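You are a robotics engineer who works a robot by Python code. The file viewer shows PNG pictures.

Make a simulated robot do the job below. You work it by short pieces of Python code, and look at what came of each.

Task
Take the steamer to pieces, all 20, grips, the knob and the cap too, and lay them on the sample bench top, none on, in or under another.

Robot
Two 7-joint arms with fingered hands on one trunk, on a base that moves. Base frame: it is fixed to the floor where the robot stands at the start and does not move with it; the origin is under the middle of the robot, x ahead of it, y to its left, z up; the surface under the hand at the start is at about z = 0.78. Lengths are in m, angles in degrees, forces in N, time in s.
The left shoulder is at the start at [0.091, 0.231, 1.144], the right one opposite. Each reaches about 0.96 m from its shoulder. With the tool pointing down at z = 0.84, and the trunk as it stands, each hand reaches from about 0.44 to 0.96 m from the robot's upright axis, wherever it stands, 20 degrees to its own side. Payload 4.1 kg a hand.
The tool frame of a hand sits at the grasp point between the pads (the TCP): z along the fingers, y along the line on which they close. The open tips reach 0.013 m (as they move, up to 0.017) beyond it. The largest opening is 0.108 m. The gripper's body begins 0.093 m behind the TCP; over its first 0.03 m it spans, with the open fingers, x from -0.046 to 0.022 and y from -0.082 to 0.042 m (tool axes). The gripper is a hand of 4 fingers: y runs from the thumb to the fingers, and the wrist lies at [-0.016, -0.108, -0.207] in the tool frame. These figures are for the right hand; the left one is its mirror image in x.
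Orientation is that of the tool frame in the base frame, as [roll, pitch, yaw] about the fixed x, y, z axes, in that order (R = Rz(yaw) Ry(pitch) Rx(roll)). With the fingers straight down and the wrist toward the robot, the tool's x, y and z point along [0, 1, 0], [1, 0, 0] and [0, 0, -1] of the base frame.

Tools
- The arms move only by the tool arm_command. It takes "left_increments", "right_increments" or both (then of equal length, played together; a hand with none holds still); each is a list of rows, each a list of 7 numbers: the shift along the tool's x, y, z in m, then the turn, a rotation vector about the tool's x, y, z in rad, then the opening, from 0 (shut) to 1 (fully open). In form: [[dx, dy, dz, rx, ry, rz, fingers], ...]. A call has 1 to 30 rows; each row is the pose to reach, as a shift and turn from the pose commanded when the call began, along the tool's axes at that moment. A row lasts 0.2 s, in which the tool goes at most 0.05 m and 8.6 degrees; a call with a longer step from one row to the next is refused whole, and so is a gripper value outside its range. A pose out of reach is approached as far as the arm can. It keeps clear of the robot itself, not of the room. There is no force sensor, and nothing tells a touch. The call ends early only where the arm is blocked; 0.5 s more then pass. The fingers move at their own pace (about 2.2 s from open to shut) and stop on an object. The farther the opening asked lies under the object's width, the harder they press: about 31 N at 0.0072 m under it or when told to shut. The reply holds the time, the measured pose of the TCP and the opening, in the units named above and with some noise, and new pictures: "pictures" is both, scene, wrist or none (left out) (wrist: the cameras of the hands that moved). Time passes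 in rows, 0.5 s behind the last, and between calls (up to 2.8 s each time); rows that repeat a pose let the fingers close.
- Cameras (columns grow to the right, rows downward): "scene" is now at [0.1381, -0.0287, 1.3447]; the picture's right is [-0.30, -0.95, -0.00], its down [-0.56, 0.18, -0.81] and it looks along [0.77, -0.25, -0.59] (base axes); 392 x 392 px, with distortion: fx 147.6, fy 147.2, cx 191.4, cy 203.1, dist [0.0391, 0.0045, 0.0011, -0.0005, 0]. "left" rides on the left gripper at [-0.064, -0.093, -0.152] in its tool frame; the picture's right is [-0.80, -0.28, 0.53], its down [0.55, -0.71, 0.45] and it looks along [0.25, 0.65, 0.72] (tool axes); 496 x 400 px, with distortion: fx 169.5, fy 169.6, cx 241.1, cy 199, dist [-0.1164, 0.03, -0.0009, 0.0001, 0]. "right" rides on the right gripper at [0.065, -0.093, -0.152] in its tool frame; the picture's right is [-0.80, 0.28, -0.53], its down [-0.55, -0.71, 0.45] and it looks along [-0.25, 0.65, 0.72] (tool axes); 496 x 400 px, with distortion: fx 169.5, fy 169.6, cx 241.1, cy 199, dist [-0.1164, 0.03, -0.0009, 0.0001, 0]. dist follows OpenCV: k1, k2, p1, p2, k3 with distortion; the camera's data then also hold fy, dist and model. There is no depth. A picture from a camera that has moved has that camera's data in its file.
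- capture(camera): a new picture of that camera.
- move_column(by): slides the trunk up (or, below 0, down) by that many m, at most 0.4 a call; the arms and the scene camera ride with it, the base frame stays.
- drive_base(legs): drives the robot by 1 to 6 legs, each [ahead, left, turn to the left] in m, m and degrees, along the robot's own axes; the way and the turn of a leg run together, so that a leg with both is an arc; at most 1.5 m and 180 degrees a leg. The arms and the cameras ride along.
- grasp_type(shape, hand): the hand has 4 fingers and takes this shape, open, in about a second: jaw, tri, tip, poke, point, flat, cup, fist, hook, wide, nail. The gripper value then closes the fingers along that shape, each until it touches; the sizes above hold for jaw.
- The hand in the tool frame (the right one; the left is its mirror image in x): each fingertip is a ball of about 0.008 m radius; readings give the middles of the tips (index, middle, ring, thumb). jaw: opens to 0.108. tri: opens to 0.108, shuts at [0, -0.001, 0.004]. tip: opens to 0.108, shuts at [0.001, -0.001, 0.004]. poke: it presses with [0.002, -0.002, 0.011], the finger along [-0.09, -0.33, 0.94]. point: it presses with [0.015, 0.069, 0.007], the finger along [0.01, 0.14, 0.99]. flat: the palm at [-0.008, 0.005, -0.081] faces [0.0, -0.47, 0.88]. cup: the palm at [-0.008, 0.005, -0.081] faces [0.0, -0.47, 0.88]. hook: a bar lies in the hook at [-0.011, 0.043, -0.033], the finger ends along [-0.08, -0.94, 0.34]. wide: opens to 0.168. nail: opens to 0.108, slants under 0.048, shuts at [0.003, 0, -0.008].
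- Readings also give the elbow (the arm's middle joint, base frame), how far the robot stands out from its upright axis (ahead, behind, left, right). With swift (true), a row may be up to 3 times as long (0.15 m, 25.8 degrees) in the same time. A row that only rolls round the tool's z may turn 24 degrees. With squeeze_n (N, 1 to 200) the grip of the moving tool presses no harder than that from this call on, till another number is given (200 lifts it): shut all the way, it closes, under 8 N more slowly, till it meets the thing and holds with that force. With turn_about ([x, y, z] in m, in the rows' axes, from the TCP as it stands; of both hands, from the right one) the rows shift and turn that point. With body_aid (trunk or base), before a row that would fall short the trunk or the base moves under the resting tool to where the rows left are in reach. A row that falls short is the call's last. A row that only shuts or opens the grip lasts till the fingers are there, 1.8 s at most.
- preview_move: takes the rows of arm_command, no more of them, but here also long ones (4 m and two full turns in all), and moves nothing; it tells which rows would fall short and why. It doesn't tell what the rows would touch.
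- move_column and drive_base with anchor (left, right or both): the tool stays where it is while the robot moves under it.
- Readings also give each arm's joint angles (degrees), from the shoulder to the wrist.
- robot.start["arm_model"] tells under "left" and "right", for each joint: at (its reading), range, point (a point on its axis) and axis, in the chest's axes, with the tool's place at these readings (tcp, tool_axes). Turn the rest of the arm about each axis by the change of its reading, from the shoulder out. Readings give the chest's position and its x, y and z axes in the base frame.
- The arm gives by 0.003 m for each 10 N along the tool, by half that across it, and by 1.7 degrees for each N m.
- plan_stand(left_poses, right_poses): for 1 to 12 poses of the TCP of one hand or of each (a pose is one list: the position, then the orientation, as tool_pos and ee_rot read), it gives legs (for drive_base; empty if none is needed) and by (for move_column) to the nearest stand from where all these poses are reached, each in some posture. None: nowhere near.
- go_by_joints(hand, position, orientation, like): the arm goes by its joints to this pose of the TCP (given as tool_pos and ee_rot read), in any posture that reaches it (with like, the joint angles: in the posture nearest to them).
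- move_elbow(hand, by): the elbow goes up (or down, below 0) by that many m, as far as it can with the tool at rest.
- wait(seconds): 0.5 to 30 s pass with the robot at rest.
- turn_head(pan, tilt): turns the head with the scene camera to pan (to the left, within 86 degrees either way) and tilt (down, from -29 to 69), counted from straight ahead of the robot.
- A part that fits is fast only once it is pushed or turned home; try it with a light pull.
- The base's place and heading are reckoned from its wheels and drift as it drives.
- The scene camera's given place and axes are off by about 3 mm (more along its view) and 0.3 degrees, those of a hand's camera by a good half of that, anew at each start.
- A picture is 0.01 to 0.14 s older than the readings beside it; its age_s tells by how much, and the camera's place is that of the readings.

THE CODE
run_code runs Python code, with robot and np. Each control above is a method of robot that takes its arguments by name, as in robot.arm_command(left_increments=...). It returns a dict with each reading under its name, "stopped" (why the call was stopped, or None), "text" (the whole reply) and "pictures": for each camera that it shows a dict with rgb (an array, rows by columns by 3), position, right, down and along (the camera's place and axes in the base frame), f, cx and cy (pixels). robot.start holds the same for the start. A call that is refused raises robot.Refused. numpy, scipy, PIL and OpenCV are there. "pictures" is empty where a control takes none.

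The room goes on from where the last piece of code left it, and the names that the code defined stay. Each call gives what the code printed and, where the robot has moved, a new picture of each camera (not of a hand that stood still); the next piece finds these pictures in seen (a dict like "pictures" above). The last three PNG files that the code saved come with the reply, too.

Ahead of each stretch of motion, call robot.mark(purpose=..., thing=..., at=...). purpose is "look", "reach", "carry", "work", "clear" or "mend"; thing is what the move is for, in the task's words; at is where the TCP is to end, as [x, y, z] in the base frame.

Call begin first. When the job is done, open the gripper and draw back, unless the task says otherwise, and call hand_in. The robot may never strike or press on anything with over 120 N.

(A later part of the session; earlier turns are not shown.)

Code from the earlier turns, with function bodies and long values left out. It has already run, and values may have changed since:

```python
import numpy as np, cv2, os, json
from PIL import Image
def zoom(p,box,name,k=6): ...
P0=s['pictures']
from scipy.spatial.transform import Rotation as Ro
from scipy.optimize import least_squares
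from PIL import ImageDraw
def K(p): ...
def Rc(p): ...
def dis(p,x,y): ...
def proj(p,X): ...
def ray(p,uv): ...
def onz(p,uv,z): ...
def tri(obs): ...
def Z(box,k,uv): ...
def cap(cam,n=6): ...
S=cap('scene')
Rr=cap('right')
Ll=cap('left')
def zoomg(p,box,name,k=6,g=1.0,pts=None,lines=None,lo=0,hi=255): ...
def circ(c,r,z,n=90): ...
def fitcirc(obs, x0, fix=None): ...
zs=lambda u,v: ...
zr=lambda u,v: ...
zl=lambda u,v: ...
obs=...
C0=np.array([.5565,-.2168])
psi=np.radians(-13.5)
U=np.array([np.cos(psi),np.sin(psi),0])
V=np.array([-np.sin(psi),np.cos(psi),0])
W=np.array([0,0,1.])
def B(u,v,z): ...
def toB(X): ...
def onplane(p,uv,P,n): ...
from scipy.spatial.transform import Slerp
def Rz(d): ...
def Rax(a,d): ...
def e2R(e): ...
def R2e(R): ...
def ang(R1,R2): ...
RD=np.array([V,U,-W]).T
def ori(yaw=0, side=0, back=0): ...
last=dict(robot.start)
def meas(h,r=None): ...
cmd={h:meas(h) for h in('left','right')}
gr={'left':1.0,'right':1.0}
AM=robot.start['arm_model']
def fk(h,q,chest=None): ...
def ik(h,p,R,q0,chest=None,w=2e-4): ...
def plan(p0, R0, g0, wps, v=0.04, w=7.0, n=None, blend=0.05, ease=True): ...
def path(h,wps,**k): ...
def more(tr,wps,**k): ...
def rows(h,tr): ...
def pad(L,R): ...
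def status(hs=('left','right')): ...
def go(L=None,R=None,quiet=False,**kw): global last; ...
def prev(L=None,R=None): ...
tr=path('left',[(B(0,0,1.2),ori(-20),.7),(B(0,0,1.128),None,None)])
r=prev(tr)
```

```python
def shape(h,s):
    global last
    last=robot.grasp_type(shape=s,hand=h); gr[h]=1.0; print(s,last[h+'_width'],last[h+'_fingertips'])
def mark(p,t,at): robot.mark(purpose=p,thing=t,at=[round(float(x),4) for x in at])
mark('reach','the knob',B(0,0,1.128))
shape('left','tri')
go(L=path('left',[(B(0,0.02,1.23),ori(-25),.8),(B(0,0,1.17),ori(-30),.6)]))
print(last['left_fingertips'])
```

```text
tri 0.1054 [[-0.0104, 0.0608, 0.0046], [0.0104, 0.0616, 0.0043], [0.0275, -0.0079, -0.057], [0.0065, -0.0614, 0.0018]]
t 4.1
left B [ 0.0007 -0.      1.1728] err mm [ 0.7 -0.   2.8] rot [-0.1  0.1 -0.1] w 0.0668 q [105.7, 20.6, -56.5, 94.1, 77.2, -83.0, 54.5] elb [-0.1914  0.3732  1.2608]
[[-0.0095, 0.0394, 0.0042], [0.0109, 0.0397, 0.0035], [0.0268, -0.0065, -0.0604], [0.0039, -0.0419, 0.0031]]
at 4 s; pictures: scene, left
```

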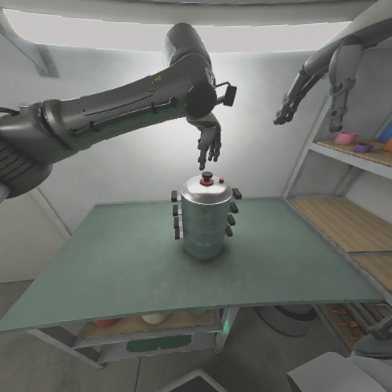

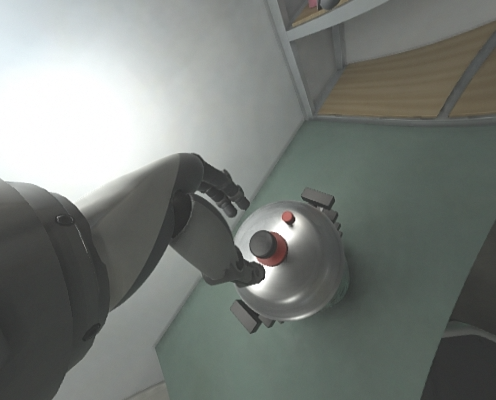

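```python
pl=seen['left']; print({k:v for k,v in pl.items() if k!='rgb'})
def boxl(c,h,R=None):
    R=np.array([U,V,W]).T if R is None else R
    s=[(-1,-1),(1,-1),(1,1),(-1,1),(-1,-1)]
    L=[[c+R@(np.array([a,b,z])*h) for a,b in s] for z in(-1,1)]
    return L+[[L[0][i],L[1][i]] for i in range(4)]
def tips(h,r=None):
    r=r or last; p,R=meas(h,r); return np.array(r[h+'_fingertips'])@R.T+p
ls=[circ(C0,.0175,1.136),circ(C0,.023,1.107),circ(C0,.09,1.073),circ(B(-.001,-.049,0),.0075,1.114)]+boxl(B(0,.115,1.053),np.array([.025,.009,.008]))+boxl(B(0,-.115,1.053),np.array([.025,.009,.008]))
zoomg(pl,(215,180,355,340),'a.png',7,.8,lines=ls,pts=tips('left'))
zoomg(pl,(235,200,305,275),'b.png',13,.8)
p2=cap('right',1); zoomg(p2,(100,95,220,255),'c.png',7,.8,lines=ls,pts=tips('left'))
print(last['chest position'],last['chest axes'])
```

```text
{'position': array([ 0.4465, -0.1992,  1.3268]), 'right': array([-0.7574, -0.384 , -0.5281]), 'down': array([-0.1335,  0.8827, -0.4506]), 'along': array([ 0.6391, -0.2708, -0.7198]), 'f': 169.5, 'cx': 241.1, 'cy': 199.0, 'fy': 169.6, 'dist': array([-0.1164,  0.03  , -0.0009,  0.0001,  0.    ]), 'model': 'radial', 'age_s': 0.099}
[0.0036, -0.0018, 1.1154] [[1.0, 0.0, -0.0032], [0.0, 1.0, 0.0022], [0.0032, -0.0022, 1.0]]
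at 4 s; pictures: a.png, b.png, c.png
```

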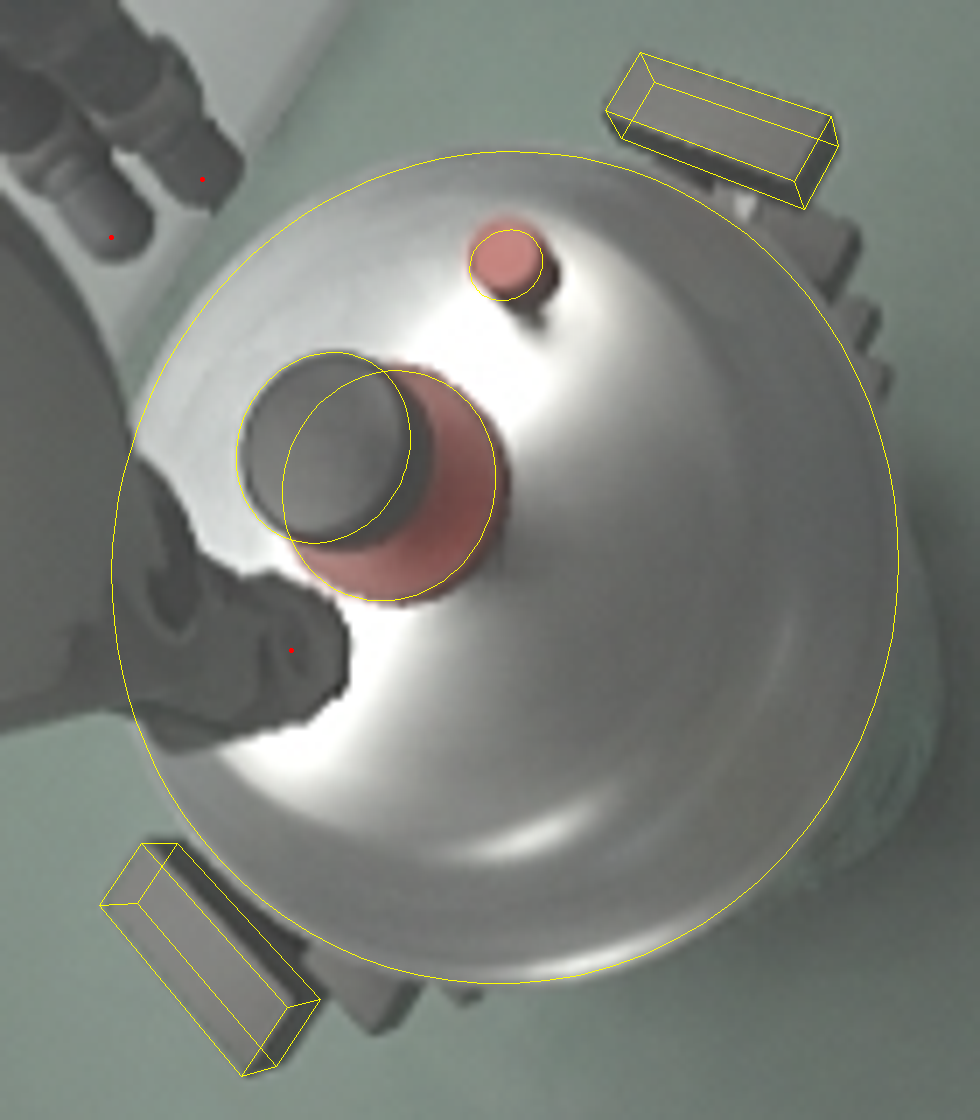

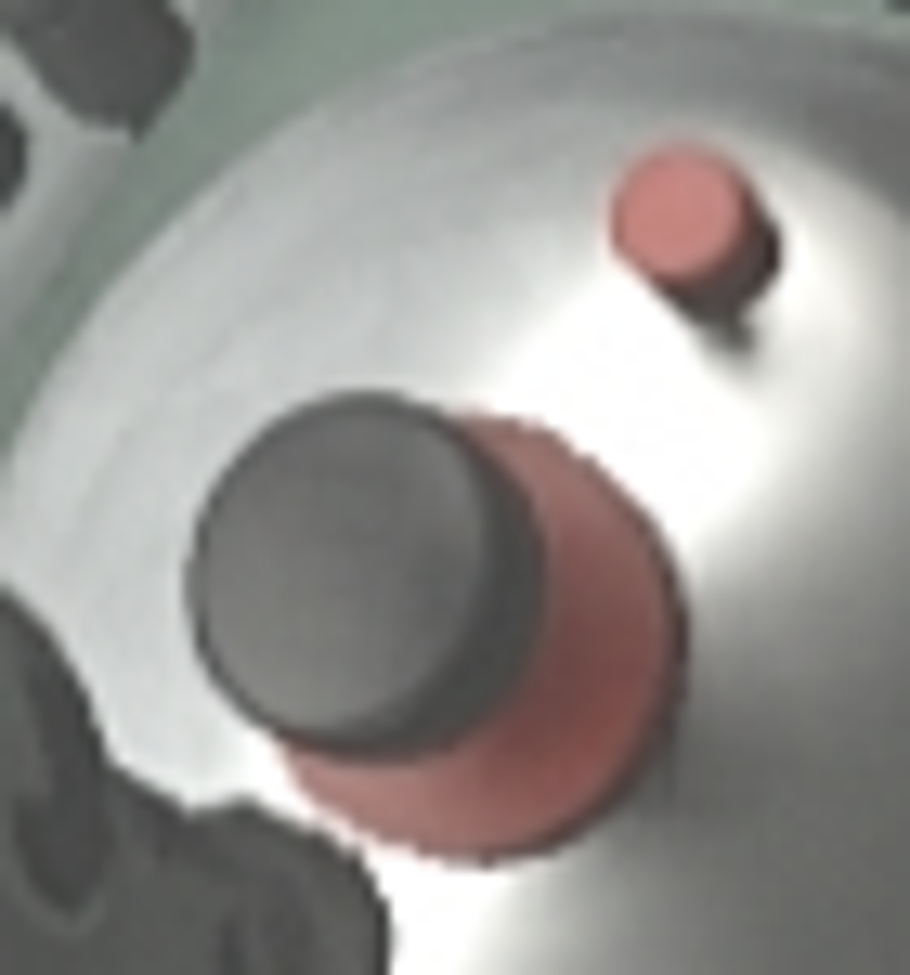

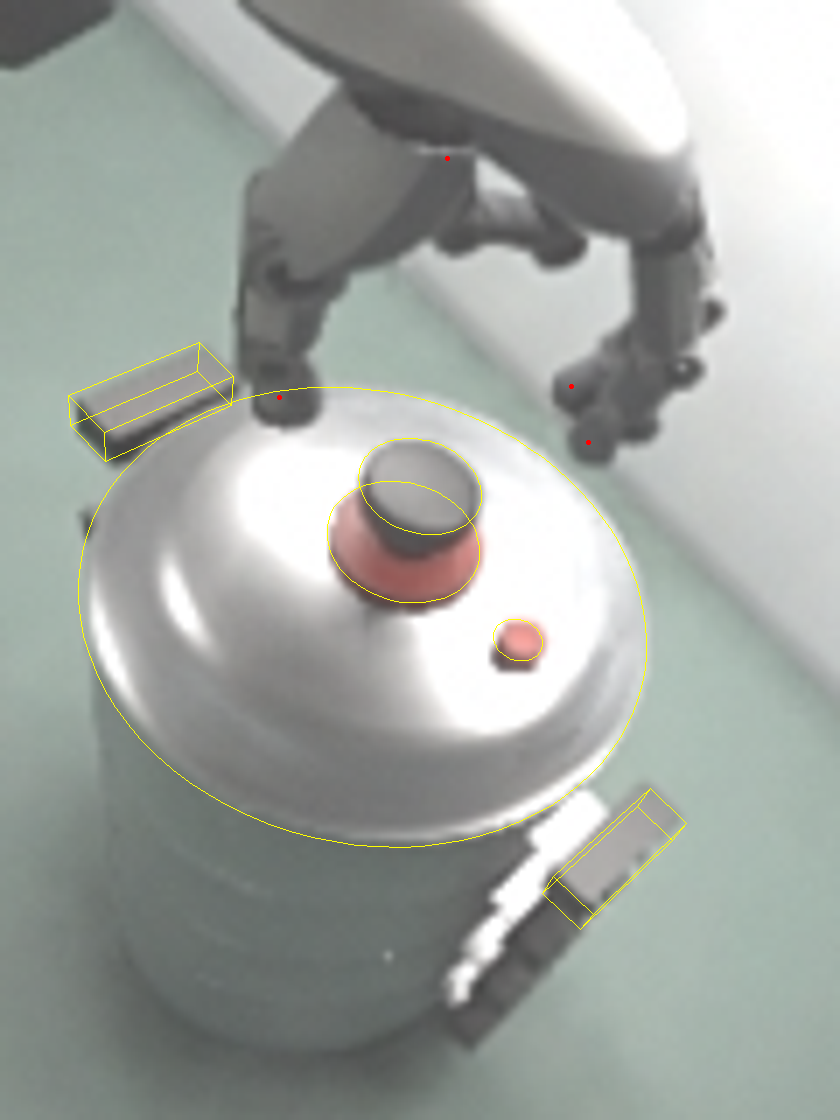

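```python
def sync(h):
    cmd[h]=meas(h)
def grip(h,g,**kw):
    tr=[(cmd[h][0],cmd[h][1],g)]
    return go(**{'L' if h=='left' else 'R':tr},**kw)
sync('left')
go(L=path('left',[(B(0,0,1.130),ori(-30),.5)],v=.025),squeeze_n=20)
grip('left',0); print(last['left_fingertips'])
mark('carry','the lid',B(0,0,1.17))
go(L=path('left',[(B(0,0,1.17),None,None)],v=.015)); print(last['left_fingertips'])
zoomg(cap('scene',1),(165,140,255,230),'a.png',10,.8)
```

```text
t 5.4
left B [-0.0008  0.0001  1.1291] err mm [-0.8  0.1 -0.9] rot [ 0.2 -0.4 -0.1] w 0.0536 q [101.8, 20.5, -59.2, 98.6, 72.8, -81.5, 57.3] elb [-0.1875  0.3817  1.2301]
t 7.1
left B [-0.0006  0.0001  1.1294] err mm [-0.6  0.1 -0.6] rot [ 0.2 -0.4 -0.1] w 0.0295 q [101.9, 20.5, -59.2, 98.5, 72.8, -81.5, 57.2] elb [-0.1875  0.3817  1.2301]
[[-0.0089, 0.0217, 0.005], [0.0095, 0.0232, 0.0042], [0.027, -0.0076, -0.0621], [0.0002, -0.0227, 0.0032]]
t 8.6
left B [0.0003 0.0019 1.1685] err mm [ 0.3  1.9 -1.5] rot [ 0.2 -0.4 -0.1] w 0.0271 q [105.1, 20.5, -56.6, 95.1, 76.2, -83.4, 54.9] elb [-0.1907  0.3769  1.2526]
[[-0.0098, 0.0205, 0.0037], [0.009, 0.0221, 0.0037], [0.0271, -0.0056, -0.071], [0.001, -0.0219, 0.003]]
at 9 s; pictures: scene, left, a.png
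```

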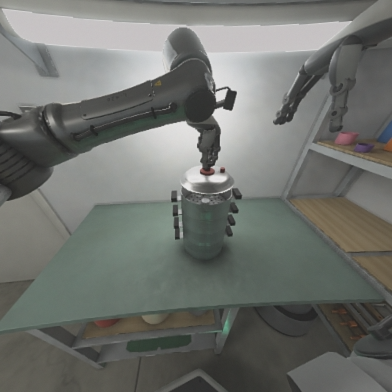

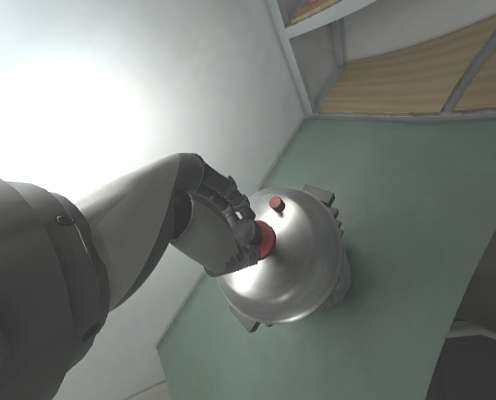

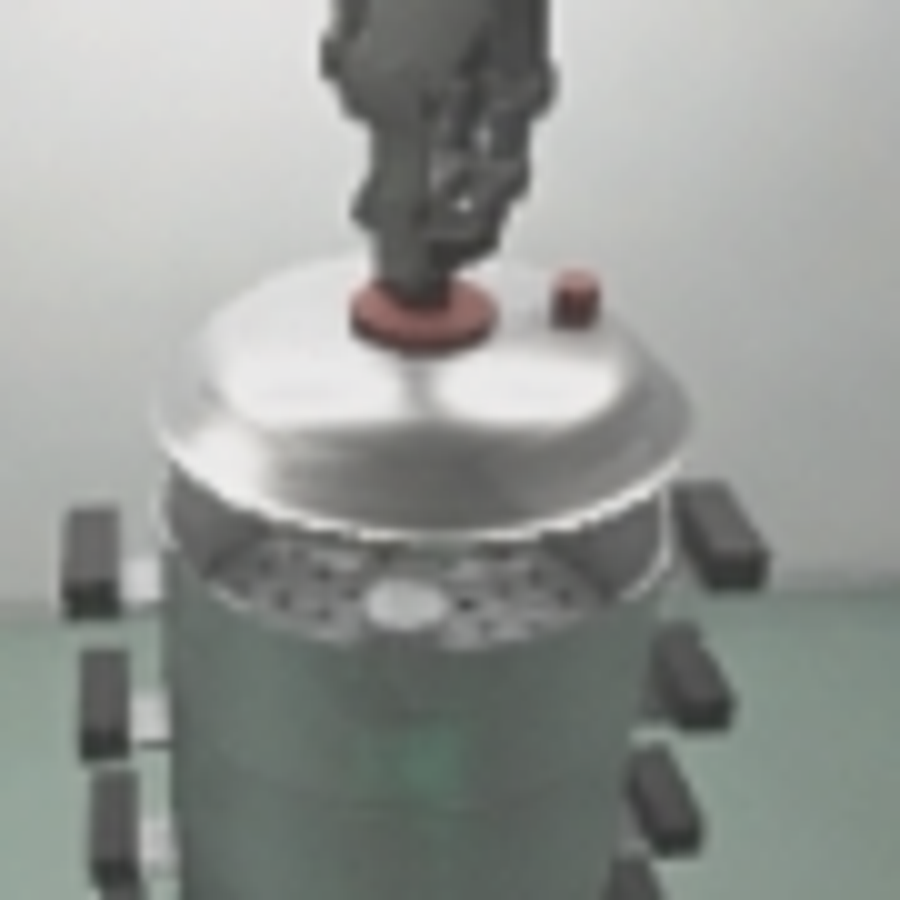

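```python
pl2=seen['left']
def edge_pts(p,a,b,n=25,half=4,ch=None):
    # strongest edge across the projected 3D segment a-b
    im=cv2.GaussianBlur(p['rgb'].astype(np.float32),(0,0),.6)
    im=(im[...,1]-im[...,0]) if ch=='g' else im.mean(2)
    out=[]
    for t in np.linspace(0,1,n):
        X=a+(b-a)*t; 
        if (X-p['position'])@p['along']<.05: continue
        q=proj(p,X); d=proj(p,X+(b-a)*.001)-q; d/=np.linalg.norm(d); nn=np.array([-d[1],d[0]])
        if not(8<q[0]<im.shape[1]-8 and 8<q[1]<im.shape[0]-8): continue
        s=np.arange(-half,half+.01,.1)
        val=np.mean([cv2.remap(im,(q[0]+s*nn[0]+k*d[0]).astype(np.float32)[None],(q[1]+s*nn[1]+k*d[1]).astype(np.float32)[None],cv2.INTER_CUBIC)[0] for k in(-2,-1,0,1,2)],0)
        g=np.abs(val[8:]-val[:-8]); i=np.argmax(g); out.append(q+nn*s[i+4])
    return out
for nm,p,(v0,v1) in[('S',S,(-.5,.55)),('R',Rr,(-.5,.2)),('L0',Ll,(.33,.6)),('L1',pl,(-.3,-.05))]:
    e=edge_pts(p,B(-.25,v0,.78),B(-.25,v1,.78),12,ch='g')
    print(nm,toB(p['position']),[tuple(toB(onz(p,q,.78))[:2].round(3).tolist()) for q in e])
for nm,p in[('S',S),('R',Rr),('L0',Ll)]:
    e=edge_pts(p,B(-.2,.63,.78),B(.1,.63,.78),8,ch='g')
    print(nm,toB(p['position']),[tuple(toB(onz(p,q,.78))[:2].round(3).tolist()) for q in e])
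LID=B(-.12,.28,0)
for yaw in(-120,-90,-60,-30,0,30,60):
    q,e=ik('left',LID+W*.838,ori(yaw),last['left_joint angles']); print('L',yaw,q.round(0),round(e,3),toB(fk('left',q)[2][3]))
for yaw,side in((0,-50),(30,-50),(45,-40),(30,-60)):
    q,e=ik('right',LID+W*.82,ori(yaw,side),[50,30,20,90,-30,30,-60]); print('R',yaw,side,q.round(0),round(e,3),toB(fk('right',q)[2][3]),toB(fk('right',q)[2][6]))
tr=path('left',[(B(-.02,.25,1.18),ori(-30),None),(LID+W*1.0,ori(-30),None),(LID+W*.86,None,None)],blend=.1); print(len(tr)); r=prev(tr)
```

```text
S [-0.4508  0.0852  1.3447] [(-0.26, -0.49), (-0.26, -0.396), (-0.26, -0.302), (-0.26, -0.209), (-0.26, -0.115), (-0.26, -0.021), (-0.259, 0.072), (-0.26, 0.166), (-0.259, 0.26), (-0.259, 0.354), (-0.259, 0.448), (-0.259, 0.542)]
R [-0.197  -0.1411  1.44  ] [(-0.252, -0.5), (-0.25, -0.436), (-0.249, -0.373), (-0.249, -0.309), (-0.25, -0.245), (-0.249, -0.182), (-0.249, -0.118), (-0.248, -0.054), (-0.249, 0.009), (-0.248, 0.074), (-0.248, 0.138), (-0.247, 0.202)]
L0 [-0.0422  0.1808  1.4465] [(-0.251, 0.331), (-0.251, 0.355), (-0.251, 0.379), (-0.25, 0.404), (-0.25, 0.428), (-0.251, 0.453), (-0.25, 0.477), (-0.25, 0.502), (-0.25, 0.527), (-0.249, 0.551), (-0.251, 0.576), (-0.249, 0.6)]
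L1 [-0.1111 -0.0086  1.3268] [(-0.253, -0.276), (-0.253, -0.253), (-0.253, -0.231), (-0.252, -0.208), (-0.253, -0.186), (-0.252, -0.163), (-0.253, -0.141), (-0.253, -0.118), (-0.253, -0.096), (-0.253, -0.073), (-0.253, -0.051)]
S [-0.4508  0.0852  1.3447] [(-0.195, 0.639), (-0.152, 0.64), (-0.108, 0.639), (-0.065, 0.641), (-0.023, 0.638), (0.021, 0.64), (0.064, 0.64), (0.106, 0.638)]
R [-0.197  -0.1411  1.44  ] [(0.015, 0.632), (0.057, 0.63), (0.101, 0.631)]
L0 [-0.0422  0.1808  1.4465] [(-0.2, 0.633), (-0.157, 0.634), (-0.114, 0.63), (-0.071, 0.634), (-0.029, 0.631), (0.014, 0.633), (0.058, 0.638), (0.098, 0.613)]
L -120 [ 54.  41. -44. 110. 105. -92. -59.] 0.0 [-0.31    0.5826  0.9788]
L -90 [ 54.  51. -52. 121.  95. -69. -31.] 0.0 [-0.3469  0.629   1.0107]
L -60 [ 60.  60. -68. 132.  68. -51.  12.] 0.0 [-0.3661  0.6562  1.061 ]
L -30 [ 54.  56. -68. 138.  41. -66.  52.] 0.0 [-0.3694  0.6473  1.0201]
L 0 [ 55.  49. -72. 140.  29. -90.  84.] 0.0 [-0.3362  0.6164  0.9995]
L 30 [  60.   41.  -75.  138.   34. -113.  115.] 0.0 [-0.2896  0.571   0.9964]
L 60 [  78.   37.  -87.  133.   60. -115.  156.] 0.0 [-0.233   0.5316  1.091 ]
R 0 -50 [  46.   34.  -57.  125. -164.   71.  -62.] 0.091 [-0.1429 -0.2154  0.9116] [-0.1872  0.144   0.9193]
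R 30 -50 [  38.   36.  -47.  108. -126.   44. -117.] 0.0 [-0.1736 -0.2457  0.8847] [-0.1174  0.1252  0.9124]
R 45 -40 [  48.   37.  -53.  101. -110.   46. -138.] 0.0 [-0.1341 -0.227   0.9305] [-0.0902  0.144   0.9345]
R 30 -60 [  34.   36.  -46.  104. -115.   33. -126.] 0.0 [-0.1966 -0.2568  0.8649] [-0.1104  0.1131  0.8875]
17
every row is in reach
left fingertips at the last pose, as now bent (base frame): [[0.513, 0.064, 0.855], [0.527, 0.076, 0.855], [0.52, 0.108, 0.93], [0.49, 0.101, 0.856]]
at 9 s; pictures: scene
```

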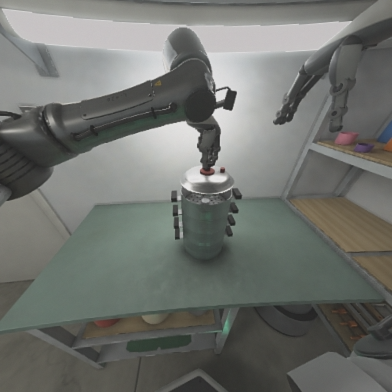

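```python
def follow(h,tr,q=None,chest=None,show=True):
    q=np.array(last[h+'_joint angles'] if q is None else q,float); out=[]
    for p,R,g in tr:
        q,e=ik(h,p,R,q,chest); out.append((q,e,toB(fk(h,q,chest)[2][3])))
    if show: print(q.round(0),'maxerr',round(max(o[1] for o in out),3),'elb',out[-1][2].round(2),'wr',toB(fk(h,q,chest)[2][6]).round(2))
    return q
def family(h,p,R,chest=None,n=14):
    rg=np.array(AM[h]['range']); rs=np.random.RandomState(0); out=[]
    for i in range(n):
        q,e=ik(h,p,R,rs.uniform(rg[:,0],rg[:,1])*.7,chest)
        if e<2e-3: out.append(q)
    for q in sorted(out,key=lambda q:(q[5]>0,q[1])): print('   ',q.round(0),toB(fk(h,q,chest)[2][3]).round(2))
for nm,p,R in[('plate y0',B(0,0,1.04),ori(0)),('plate y45',B(0,0,1.04),ori(45)),('rim y90',B(0,-.1,1.055),ori(90)),('grip y0',B(0,-.115,1.055),ori(0))]:
    print(nm,end=' '); follow('right',path('right',[(p,R,None)]))
family('right',B(0,-.115,1.055),ori(0))
family('right',B(-.12,.28,.82),ori(0,-40))
tr=path('right',[(B(-.2,-.15,1.25),ori(10,-10),None),(B(-.2,.1,1.05),ori(5,-30),None),(B(-.12,.28,.86),ori(0,-40),None)]); follow('right',tr); r=prev(R=tr)
```

```text
plate y0 [ -46.  147.   57.  109.  -90.   58. -103.] maxerr 0.0 elb [-0.24 -0.3   1.37] wr [-0.08 -0.02  1.2 ]
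plate y45 [ -55.  137.   58.  104.  -65.   38. -172.] maxerr 0.0 elb [-0.24 -0.36  1.32] wr [-0.04 -0.06  1.2 ]
rim y90 [ -28.  147.   15.   98. -164.  -54.  -95.] maxerr 1.317 elb [-0.29 -0.31  1.4 ] wr [ 0.   -0.21  1.2 ]
grip y0 [ -21.  139.   23.  113.  -81.   45. -120.] maxerr 0.0 elb [-0.32 -0.36  1.39] wr [-0.08 -0.13  1.22]
    [114. -20.  97. 119. -74. -88. -62.] [-0.22  0.18  1.2 ]
    [  85.  -18.   60.  120.  -61. -114.  -51.] [-0.17  0.13  1.07]
    [  85.  -17.   60.  120.  -61. -114.  -51.] [-0.17  0.13  1.07]
    [  84.  -17.   59.  120.  -60. -115.  -50.] [-0.17  0.13  1.06]
    [  84.  -17.   59.  120.  -60. -115.  -50.] [-0.17  0.13  1.06]
    [  84.  -17.   59.  120.  -60. -115.  -50.] [-0.17  0.13  1.06]
    [  45.   65.  -12.  139.   64. -115.   71.] [-0.18 -0.39  1.05]
    [  46.   71.  -16.  139.   66. -110.   74.] [-0.19 -0.41  1.08]
    [ 51.  80. -25. 140.  69. -99.  78.] [-0.21 -0.43  1.13]
    [ 84. -19.  71. 140. 118. 115. 107.] [-0.18  0.13  1.05]
    [  50.   74.  -12.  118. -113.  105. -126.] [-0.19 -0.41  1.11]
    [  73.   90.  -49.  118. -102.   84. -119.] [-0.24 -0.43  1.22]
    [ -15.  147.   11.  113.  -73.   36. -123.] [-0.33 -0.32  1.42]
    [  0. -23. -35. 122. -20. -81.  49.] [-0.48  0.03  0.77]
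    [  0. -23. -35. 122. -20. -81.  49.] [-0.48  0.03  0.77]
    [  0. -23. -35. 122. -20. -81.  49.] [-0.48  0.03  0.77]
    [  0. -23. -35. 122. -20. -81.  49.] [-0.48  0.03  0.77]
    [  2. -20. -36. 122. -19. -81.  52.] [-0.47  0.02  0.76]
    [  2. -19. -37. 122. -18. -82.  54.] [-0.46  0.01  0.76]
    [  6. -12. -40. 123. -16. -83.  62.] [-0.43 -0.02  0.75]
    [ 29.  18. -61. 126.  -4. -86. 104.] [-0.25 -0.16  0.8 ]
    [  97.   29. -127.  128.    4.  -70. -172.] [-0.07 -0.08  1.18]
    [ 50.  31. -82. 128.   1. -82. 133.] [-0.13 -0.19  0.91]
    [  44.   28.  -52.  124. -164.   83.  -74.] [-0.15 -0.18  0.89]
    [  44.   28.  -52.  124. -164.   83.  -74.] [-0.15 -0.18  0.89]
    [  44.   28.  -52.  124. -164.   83.  -74.] [-0.15 -0.18  0.89]
[ -66.  147.   68.  131. -138.   27.  -36.] maxerr 1.814 elb [-0.19 -0.31  1.3 ] wr [-0.16 -0.    1.07]
right hand would fall short: row 13, 14, 15, 16, 17, 18, 19, 20 (row 13: joint 1, 2 at its end (1 is at the shoulder); short by 0.007 m and 0.0 degrees; another posture of the arm reaches the last pose; with body_aid the robot looks for a place from which the rows are in reach)
right fingertips at the last pose, as now bent (base frame): [[0.566, 0.08, 0.864], [0.563, 0.066, 0.852], [0.56, 0.05, 0.843], [0.444, 0.095, 0.855]]
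at 9 s; pictures: scene
```

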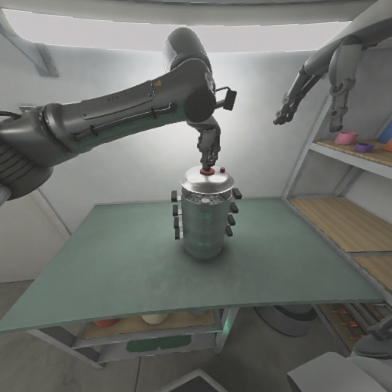

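```python
def fk2(h,q):
    m=AM[h]; T=np.eye(4); pts=[]
    for i in range(7):
        R=Rax(m['axis'][i],q[i]-m['at'][i]); P=np.array(m['point'][i]); pts.append(T[:3,:3]@P+T[:3,3])
        A=np.eye(4);A[:3,:3]=R;A[:3,3]=P-R@P; T=T@A
    return T[:3,:3]@np.array(m['tcp'])+T[:3,3],T[:3,:3]@np.array(m['tool_axes']).T,np.array(pts)
def best(h,p,R,dz=0,head=0,xy=(0,0),q0=(70,45,-50,110,70,-70,40)):
    cR=Rz(head); cp=np.array([xy[0]+.003,xy[1]-.002,1.116+dz]); pp=cR.T@(p-cp); RR=cR.T@R
    rg=np.array(AM[h]['range']); mid=rg.mean(1); hw=(rg[:,1]-rg[:,0])/2
    def f(q):
        a,b,_=fk2(h,q); return np.r_[(a-pp)*100,Ro.from_matrix(b@RR.T).as_rotvec()*20,.1*((q-mid)/hw)**3]
    r=least_squares(f,np.array(q0,float),bounds=(rg[:,0],rg[:,1]),max_nfev=60)
    q=r.x; return q,np.linalg.norm(r.fun[:6]),np.min(np.minimum(q-rg[:,0],rg[:,1]-q)),toB(cR@fk2(h,q)[2][3]+cp)
keys=[('right','plate',B(0,0,1.04),ori(20)),('right','plateup',B(0,0,1.13),ori(20)),('right','rim',B(0,-.106,1.055),ori(90)),('right','grip',B(0,-.14,1.055),ori(0)),('right','rimlow',B(0,-.106,.86),ori(90)),('right','griplow',B(0,-.14,.86),ori(0)),
('right','gripplace',B(-.16,-.25,.79),ori(30)),('right','plateplace',B(.22,-.25,.81),ori(0)),('right','plateplace2',B(.14,-.42,.81),ori(-10)),('right','lidhold',B(-.07,.36,.82),ori(15,-40)),
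('left','grip',B(0,.14,1.055),ori(0)),('left','rim',B(0,.088,1.065),ori(-90)),('left','tier',B(.22,.3,.85),ori(-90)),('left','tier2',B(.15,.52,.85),ori(-45)),('left','gripplace',B(-.17,.1,.79),ori(-20)),('left','lid',B(-.07,.36,.84),ori(-30))]
for dz,head in((0,0),(.12,0),(.12,-13.5)):
    print('dz',dz,'head',head)
    for h,nm,p,R in keys:
        q,e,m,el=best(h,p,R,dz,head); print('  ',h,nm,q.round(0),'e',round(e,2),'m',round(m),el.round(2))
```

```text
dz 0 head 0
   right plate [ 82.  80. -66. 138.  69. -76.  76.] e 0.0 m 6 [-0.18 -0.38  1.22]
   right plateup [ 97.  81. -68. 133.  83. -78.  70.] e 0.0 m 11 [-0.19 -0.38  1.27]
   right rim [ 56.  85. -30. 114. 122. -77. -30.] e 0.0 m 30 [-0.23 -0.44  1.17]
   right grip [ 61.  95. -44. 140.  72. -82.  78.] e 0.0 m 4 [-0.27 -0.46  1.21]
   right rimlow [ 35.  78. -33. 118. 105. -63. -37.] e 0.0 m 26 [-0.24 -0.44  1.07]
   right griplow [ 35.  84. -53. 139.  36. -74.  87.] e 0.0 m 5 [-0.26 -0.46  1.1 ]
   right gripplace [-51.  84.   9. 143.  32. -35.  43.] e 0.0 m 1 [-0.49 -0.52  1.12]
   right plateplace [ 44.  71. -54.  90.  52. -52.  52.] e 0.0 m 54 [-0.2  -0.41  1.06]
   right plateplace2 [ 17.  83. -31.  94.  55. -48.  50.] e 0.0 m 50 [-0.3  -0.48  1.07]
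   right lidhold [ 44.  19. -62. 111.  14. -66.  99.] e 0.0 m 33 [-0.17 -0.13  0.86]
   left grip [108.  38. -84. 115.  71. -74.  92.] e 0.0 m 29 [-0.24  0.47  1.29]
   left rim [ 92.  28. -56.  88. 110. -73. -23.] e 0.0 m 42 [-0.2   0.45  1.19]
   left tier [ 83.  11. -41.  21.  91. -78. -83.] e 4.8 m 19 [-0.18  0.37  1.1 ]
   left tier2 [ 68.  38. -45.  50.  91. -69. -43.] e 0.0 m 46 [-0.25  0.55  1.06]
   left gripplace [ 69.  28. -95. 134.  23. -84.  93.] e 0.0 m 10 [-0.23  0.49  1.01]
   left lid [ 53.  63. -63. 128.  53. -56.  37.] e 0.0 m 16 [-0.4   0.67  1.05]
dz 0.12 head 0
   right plate [ 68.  75. -73. 139.  47. -71.  82.] e 0.0 m 5 [-0.17 -0.39  1.27]
   right plateup [ 79.  79. -69. 139.  63. -74.  78.] e 0.0 m 5 [-0.18 -0.39  1.32]
   right rim [ 41.  82. -30. 118. 112. -68. -34.] e 0.0 m 26 [-0.24 -0.45  1.23]
   right grip [ 43.  89. -47. 142.  50. -77.  84.] e 0.0 m 2 [-0.26 -0.46  1.27]
   right rimlow [ 28.  69. -39. 112.  95. -57. -43.] e 0.0 m 32 [-0.24 -0.43  1.13]
   right griplow [ 22.  72. -54. 129.  19. -70.  85.] e 0.0 m 15 [-0.27 -0.45  1.12]
   right gripplace [ -9.  94. -56. 122. -30. -20. 103.] e 0.0 m 22 [-0.38 -0.51  1.23]
   right plateplace [ 36.  60. -52.  78.  42. -45.  51.] e 0.0 m 66 [-0.2  -0.38  1.1 ]
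   right plateplace2 [ 17.  74. -41.  84.  44. -38.  54.] e 0.0 m 60 [-0.29 -0.46  1.13]
   right lidhold [ 32.  15. -63.  97.   5. -52.  94.] e 0.0 m 38 [-0.23 -0.13  0.93]
   left grip [ 94.  34. -87. 116.  54. -76.  97.] e 0.0 m 28 [-0.21  0.48  1.31]
   left rim [ 82.  27. -62.  93. 101. -66. -25.] e 0.0 m 49 [-0.2   0.46  1.23]
   left tier [ 75.   9. -45.  21.  91. -68. -88.] e 6.21 m 19 [-0.19  0.36  1.16]
   left tier2 [ 67.  26. -39.  25.  88. -64. -62.] e 0.0 m 23 [-0.22  0.48  1.14]
   left gripplace [ 32.  20. -79. 119.   3. -82.  61.] e 0.0 m 25 [-0.38  0.46  0.93]
   left lid [ 39.  54. -63. 118.  40. -52.  32.] e 0.0 m 26 [-0.42  0.64  1.07]
dz 0.12 head -13.5
   right plate [ 76.  56. -77. 129.  49. -71.  76.] e 0.0 m 15 [-0.19 -0.38  1.25]
   right plateup [ 91.  61. -79. 129.  63. -69.  76.] e 0.0 m 15 [-0.2  -0.38  1.34]
   right rim [ 64.  64. -51. 109. 110. -69. -36.] e 0.0 m 35 [-0.24 -0.44  1.23]
   right grip [ 71.  73. -73. 134.  50. -75.  84.] e 0.0 m 10 [-0.27 -0.46  1.27]
   right rimlow [ 48.  54. -54. 102.  95. -61. -45.] e 0.0 m 42 [-0.26 -0.42  1.11]
   right griplow [ 42.  58. -68. 121.  23. -71.  80.] e 0.0 m 23 [-0.29 -0.44  1.1 ]
   right gripplace [ 22.  83. -75. 125.   3. -27.  67.] e 0.0 m 19 [-0.44 -0.53  1.18]
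   right plateplace [ 49.  40. -54.  64.  42. -48.  38.] e 0.0 m 62 [-0.22 -0.34  1.07]
   right plateplace2 [ 39.  58. -52.  74.  45. -43.  45.] e 0.0 m 70 [-0.3  -0.44  1.09]
   right lidhold [ 43.   5. -74.  86.  10. -45.  96.] e 0.0 m 28 [-0.25 -0.13  0.96]
   left grip [ 92.  51. -90. 128.  53. -79. 104.] e 0.0 m 16 [-0.16  0.49  1.32]
   left rim [ 76.  46. -60. 107.  99. -63. -16.] e 0.0 m 37 [-0.16  0.49  1.23]
   left tier [ 70.  22. -39.  21.  91. -76. -89.] e 2.63 m 19 [-0.13  0.36  1.15]
   left tier2 [ 46.  51. -36.  61.  89. -60. -43.] e 0.0 m 55 [-0.25  0.57  1.1 ]
   left gripplace [ 20.  27. -70. 126.  -4. -86.  61.] e 0.0 m 18 [-0.37  0.46  0.91]
   left lid [ 31.  74. -66. 126.  30. -41.  49.] e 0.0 m 18 [-0.38  0.67  1.15]
at 9 s; pictures: none, as the robot has not moved
```

```python
LID=B(-.07,.36,0)
mark('carry','the lid',LID+W*.838)
go(L=path('left',[(B(-.05,.30,1.18),ori(-30),None),(LID+W*1.0,ori(-30),None),(LID+W*.856,None,None)],blend=.1,v=.045))
zoomg(seen['left'] if False else cap('left',1),(200,160,370,340),'a.png',6,.8,lines=[circ(LID,.09,.78)])
zoomg(cap('scene',1),(30,200,150,320),'b.png',8,.8,lines=[circ(LID,.09,.78)])
zoomg(cap('right',1),(100,135,205,255),'c.png',9,.8)
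```

```text
t 13.0
left B [-0.0714  0.3597  0.8543] err mm [-1.4 -0.3 -1.7] rot [ 0.1 -0.1 -0.1] w 0.0253 q [48.9, 60.8, -54.5, 129.1, 54.5, -62.6, 34.3] elb [-0.4022  0.6663  1.024 ]
at 13 s; pictures: scene, left, a.png, b.png, c.png
```

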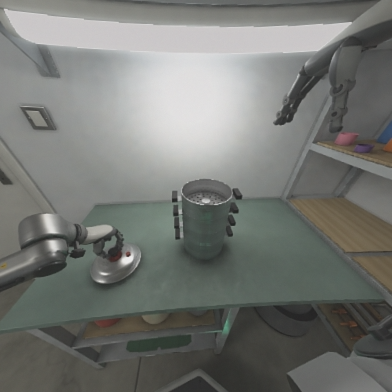

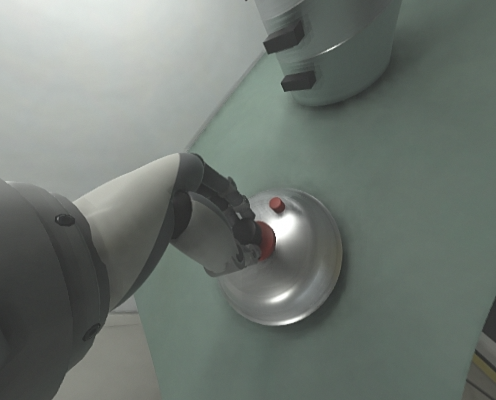

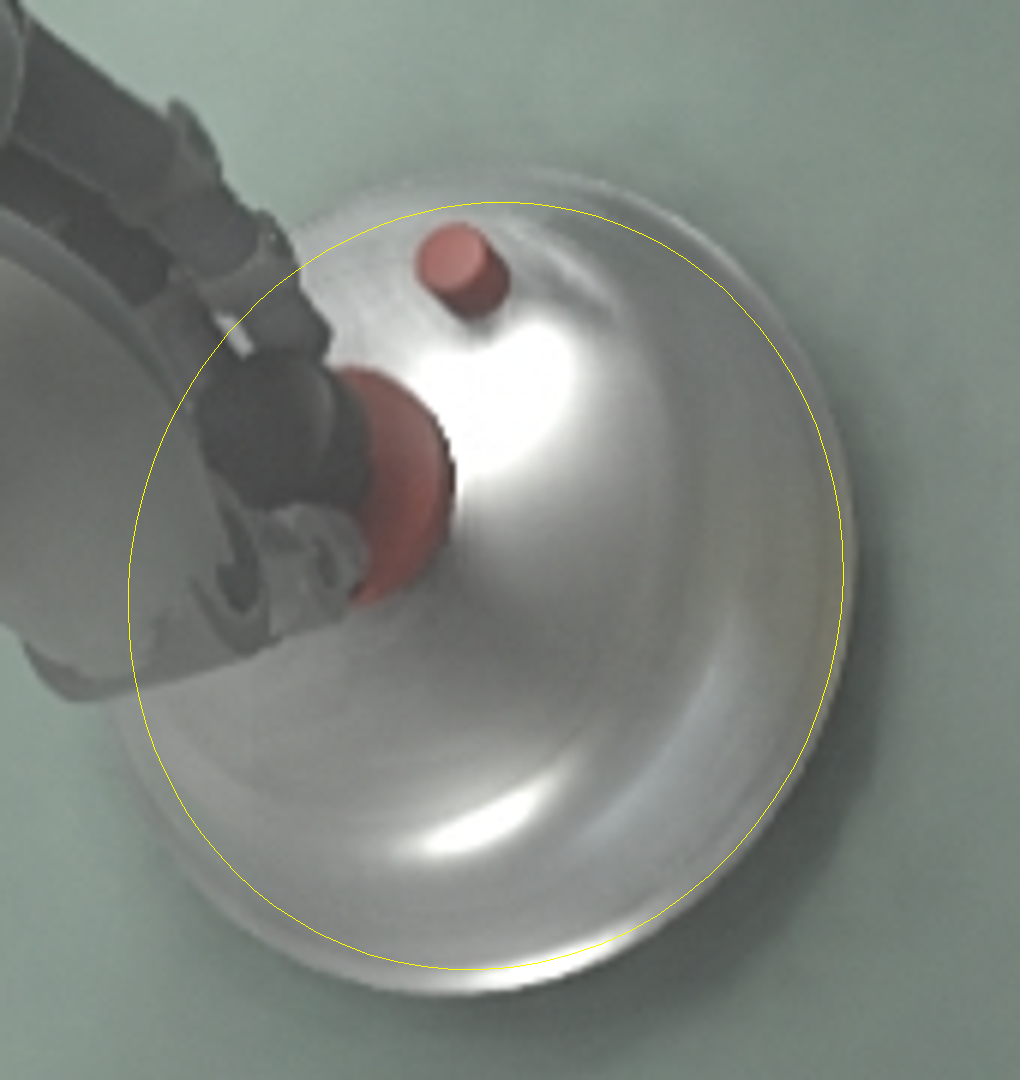

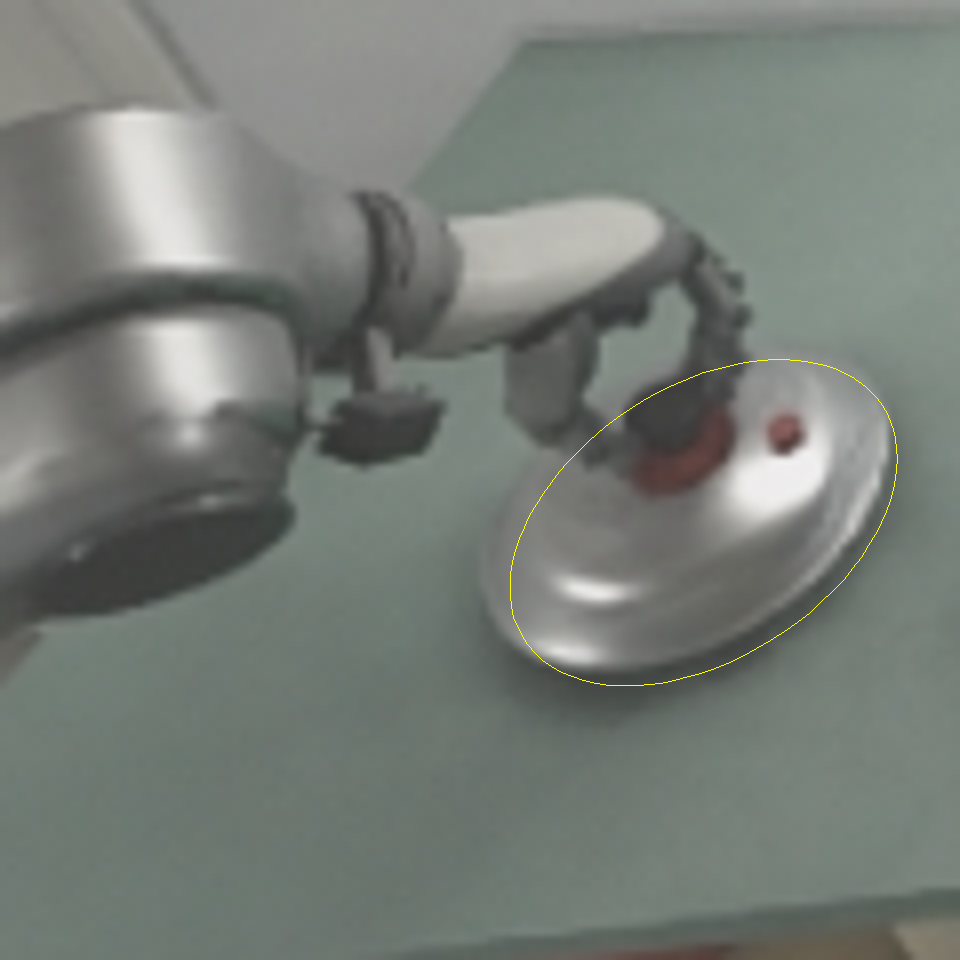

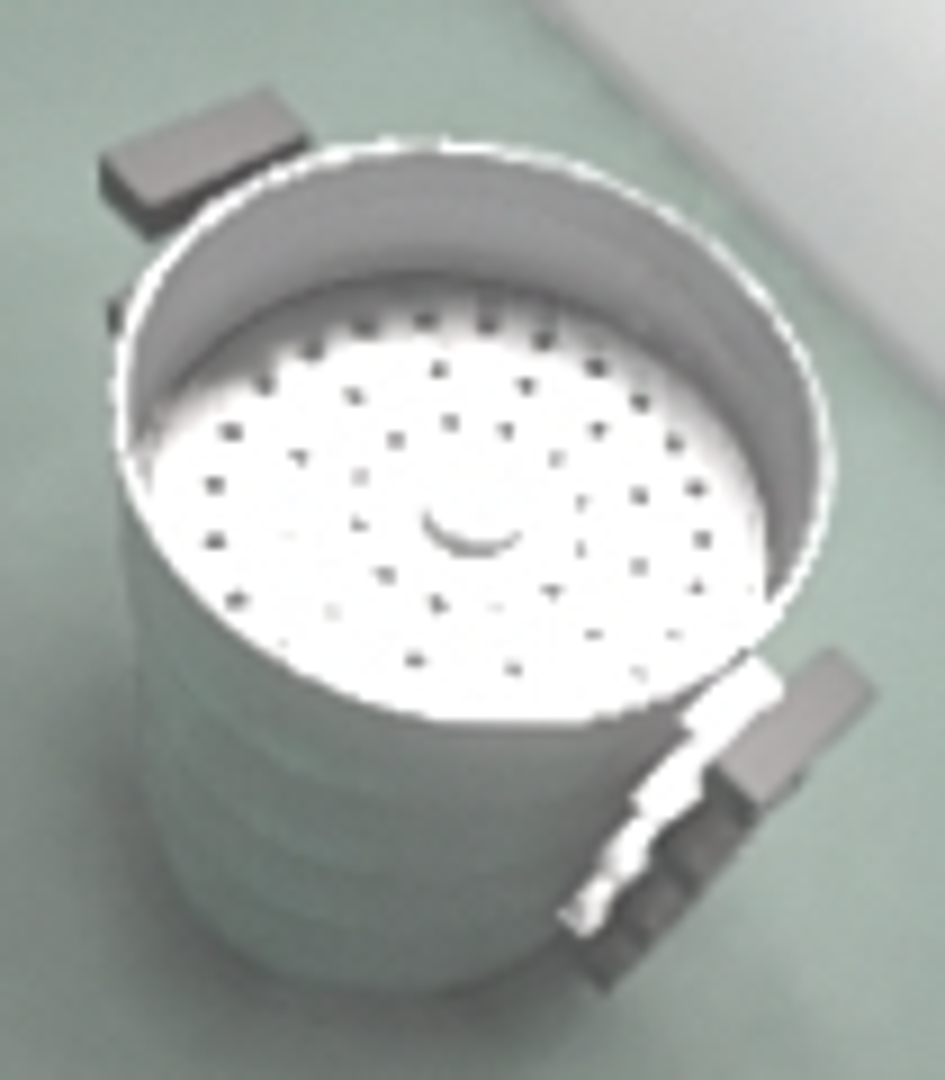

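```python
pa=cap('left',1)
go(L=path('left',[(LID+W*.840,None,None)],v=.008))
pb=cap('left',1); print(last['left_fingertips'])
def side(ps,box,name,k=5,g=.8):
    ims=[zoomg(p,box,'tmp.png',k,g) for p in ps]
    im=Image.new('RGB',(sum(i.width for i in ims),ims[0].height)); x=0
    for i in ims: im.paste(i,(x,0)); x+=i.width
    os.remove('tmp.png'); im.save(name)
side([pa,pb],(215,175,355,335),'a.png',5)
def redc(p,box):
    a=p['rgb'][box[1]:box[3],box[0]:box[2]].astype(float); m=np.clip((a[...,0]-a[...,1])/(a[...,0]+a[...,1]+1)-.06,0,.08)
    ys,xs=np.mgrid[box[1]:box[3],box[0]:box[2]]; return (m*xs).sum()/m.sum(),(m*ys).sum()/m.sum(),m.sum()/.08
print(redc(pa,(262,190,295,216)),redc(pb,(262,190,295,216)))
```

```text
t 14.6
left B [-0.0711  0.3596  0.8486] err mm [-1.1 -0.4  8.6] rot [ 0.2 -0.6 -0. ] w 0.0261 q [47.9, 60.4, -54.8, 128.6, 53.1, -61.8, 34.0] elb [-0.4073  0.6641  1.0177]
[[-0.0104, 0.0198, 0.0041], [0.0084, 0.0222, 0.0048], [0.0271, -0.0056, -0.071], [0.0009, -0.0225, 0.003]]
(np.float64(276.49537788563947), np.float64(204.23606603935227), np.float64(160.81269546224405)) (np.float64(276.3008358067969), np.float64(203.63645647077254), np.float64(157.61928953607034))
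at 15 s; pictures: scene, left, a.png
```

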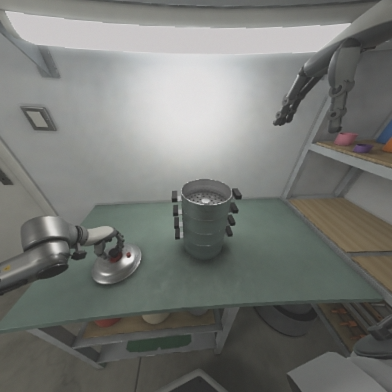

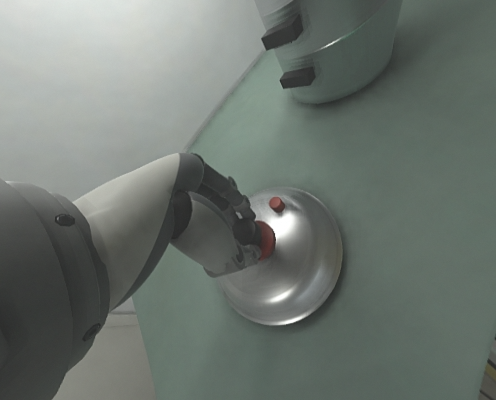

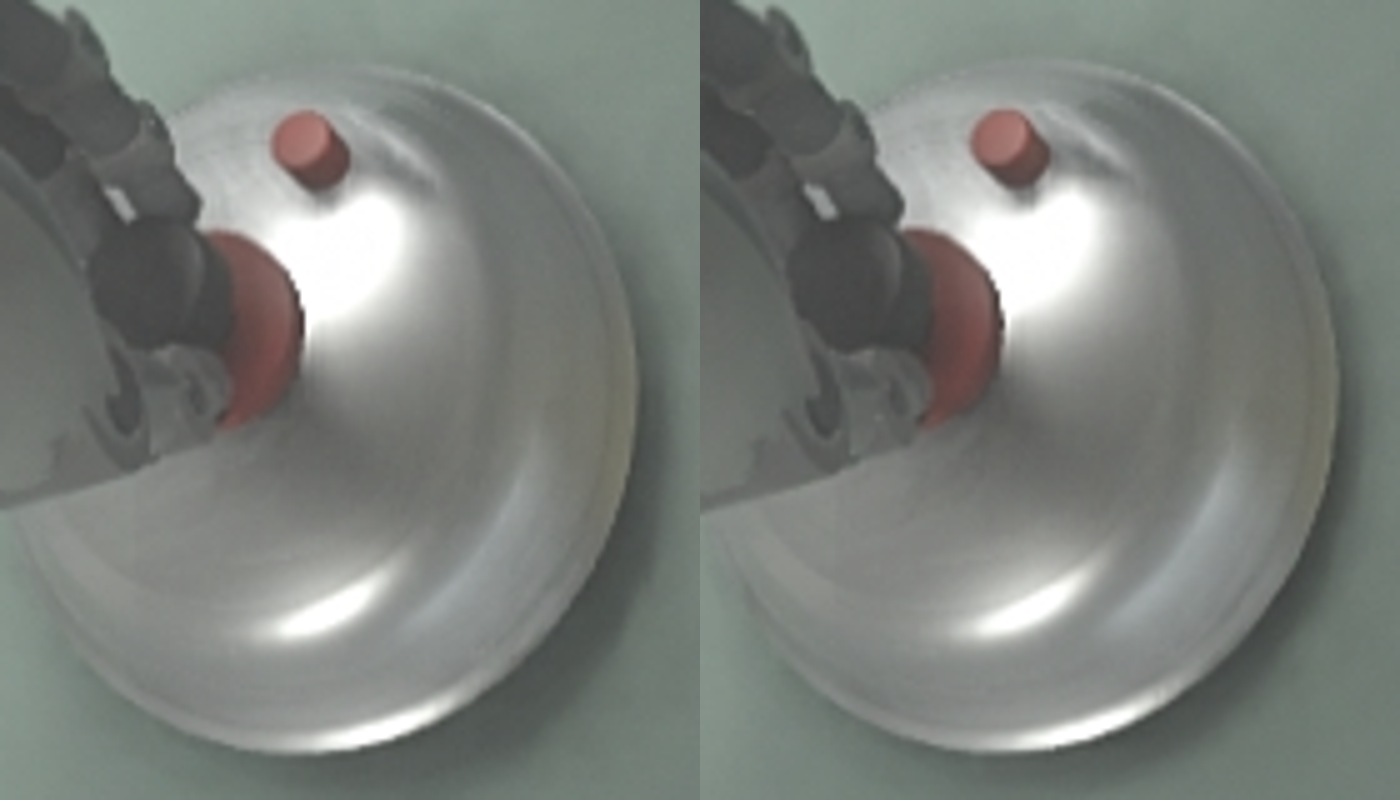

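```python
mark('clear','the lid',B(-.08,.33,1.05))
tr=path('left',[(LID+W*.850,None,.5)],n=3)
tr=more(tr,[(LID+W*.90,None,.55),(B(-.07,.35,1.08),ori(-10),.65)])
go(L=tr)
def planeUZ(p,uv):
    d=ray(p,uv); o=toB(p['position']); return np.array([o[0],o[2]]),np.array([d@U,d[2]])
def xuz(obs):
    A=np.zeros((2,2));b=np.zeros(2)
    for p,uv in obs:
        o,d=planeUZ(p,uv); d/=np.linalg.norm(d); M=np.eye(2)-np.outer(d,d);A+=M;b+=M@o
    return np.linalg.solve(A,b)
for nm,p,uv in[('S lamp low',S,(200,53)),('S lamp up',S,(200,26)),('S shelf edge',S,(200,5)),('L lamp low',Ll,(150,75)),('L lamp up',Ll,(90,50)),('R lamp up',Rr,(380,72)),('R edge',Rr,(430,65)),('R edge2',Rr,(460,55))]:
    o,d=planeUZ(p,uv); print(nm,o,np.degrees(np.arctan2(d[1],d[0])).round(1))
print(xuz([(S,(200,53)),(Ll,(150,75))]),xuz([(S,(200,26)),(Ll,(90,50))]),xuz([(S,(200,26)),(Rr,(380,72))]))
print('rack shelf corner',toB(tri([(S,Z((0,0),3,(932,432))),(pl,(288,33))])[0]))
```

```text
t 17.5
left B [-0.0705  0.3507  1.0799] err mm [-0.5  0.7 -0.1] rot [0.1 0.1 0.3] w 0.0696 q [73.9, 63.1, -44.7, 132.0, 73.6, -86.9, 59.7] elb [-0.35    0.6524  1.1583]
S lamp low [-0.4508  1.3447] 8.7
S lamp up [-0.4508  1.3447] 13.0
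S shelf edge [-0.4508  1.3447] 15.8
L lamp low [-0.0422  1.4465] -2.3
L lamp up [-0.0422  1.4465] 9.9
R lamp up [-0.197  1.44 ] 5.1
R edge [-0.197  1.44 ] 10.8
R edge2 [-0.197  1.44 ] 13.4
[0.163  1.4382] [0.0936 1.4701] [0.0628 1.463 ]
rack shelf corner [ 0.2795 -0.55    1.146 ]
at 17 s; pictures: scene, left
```

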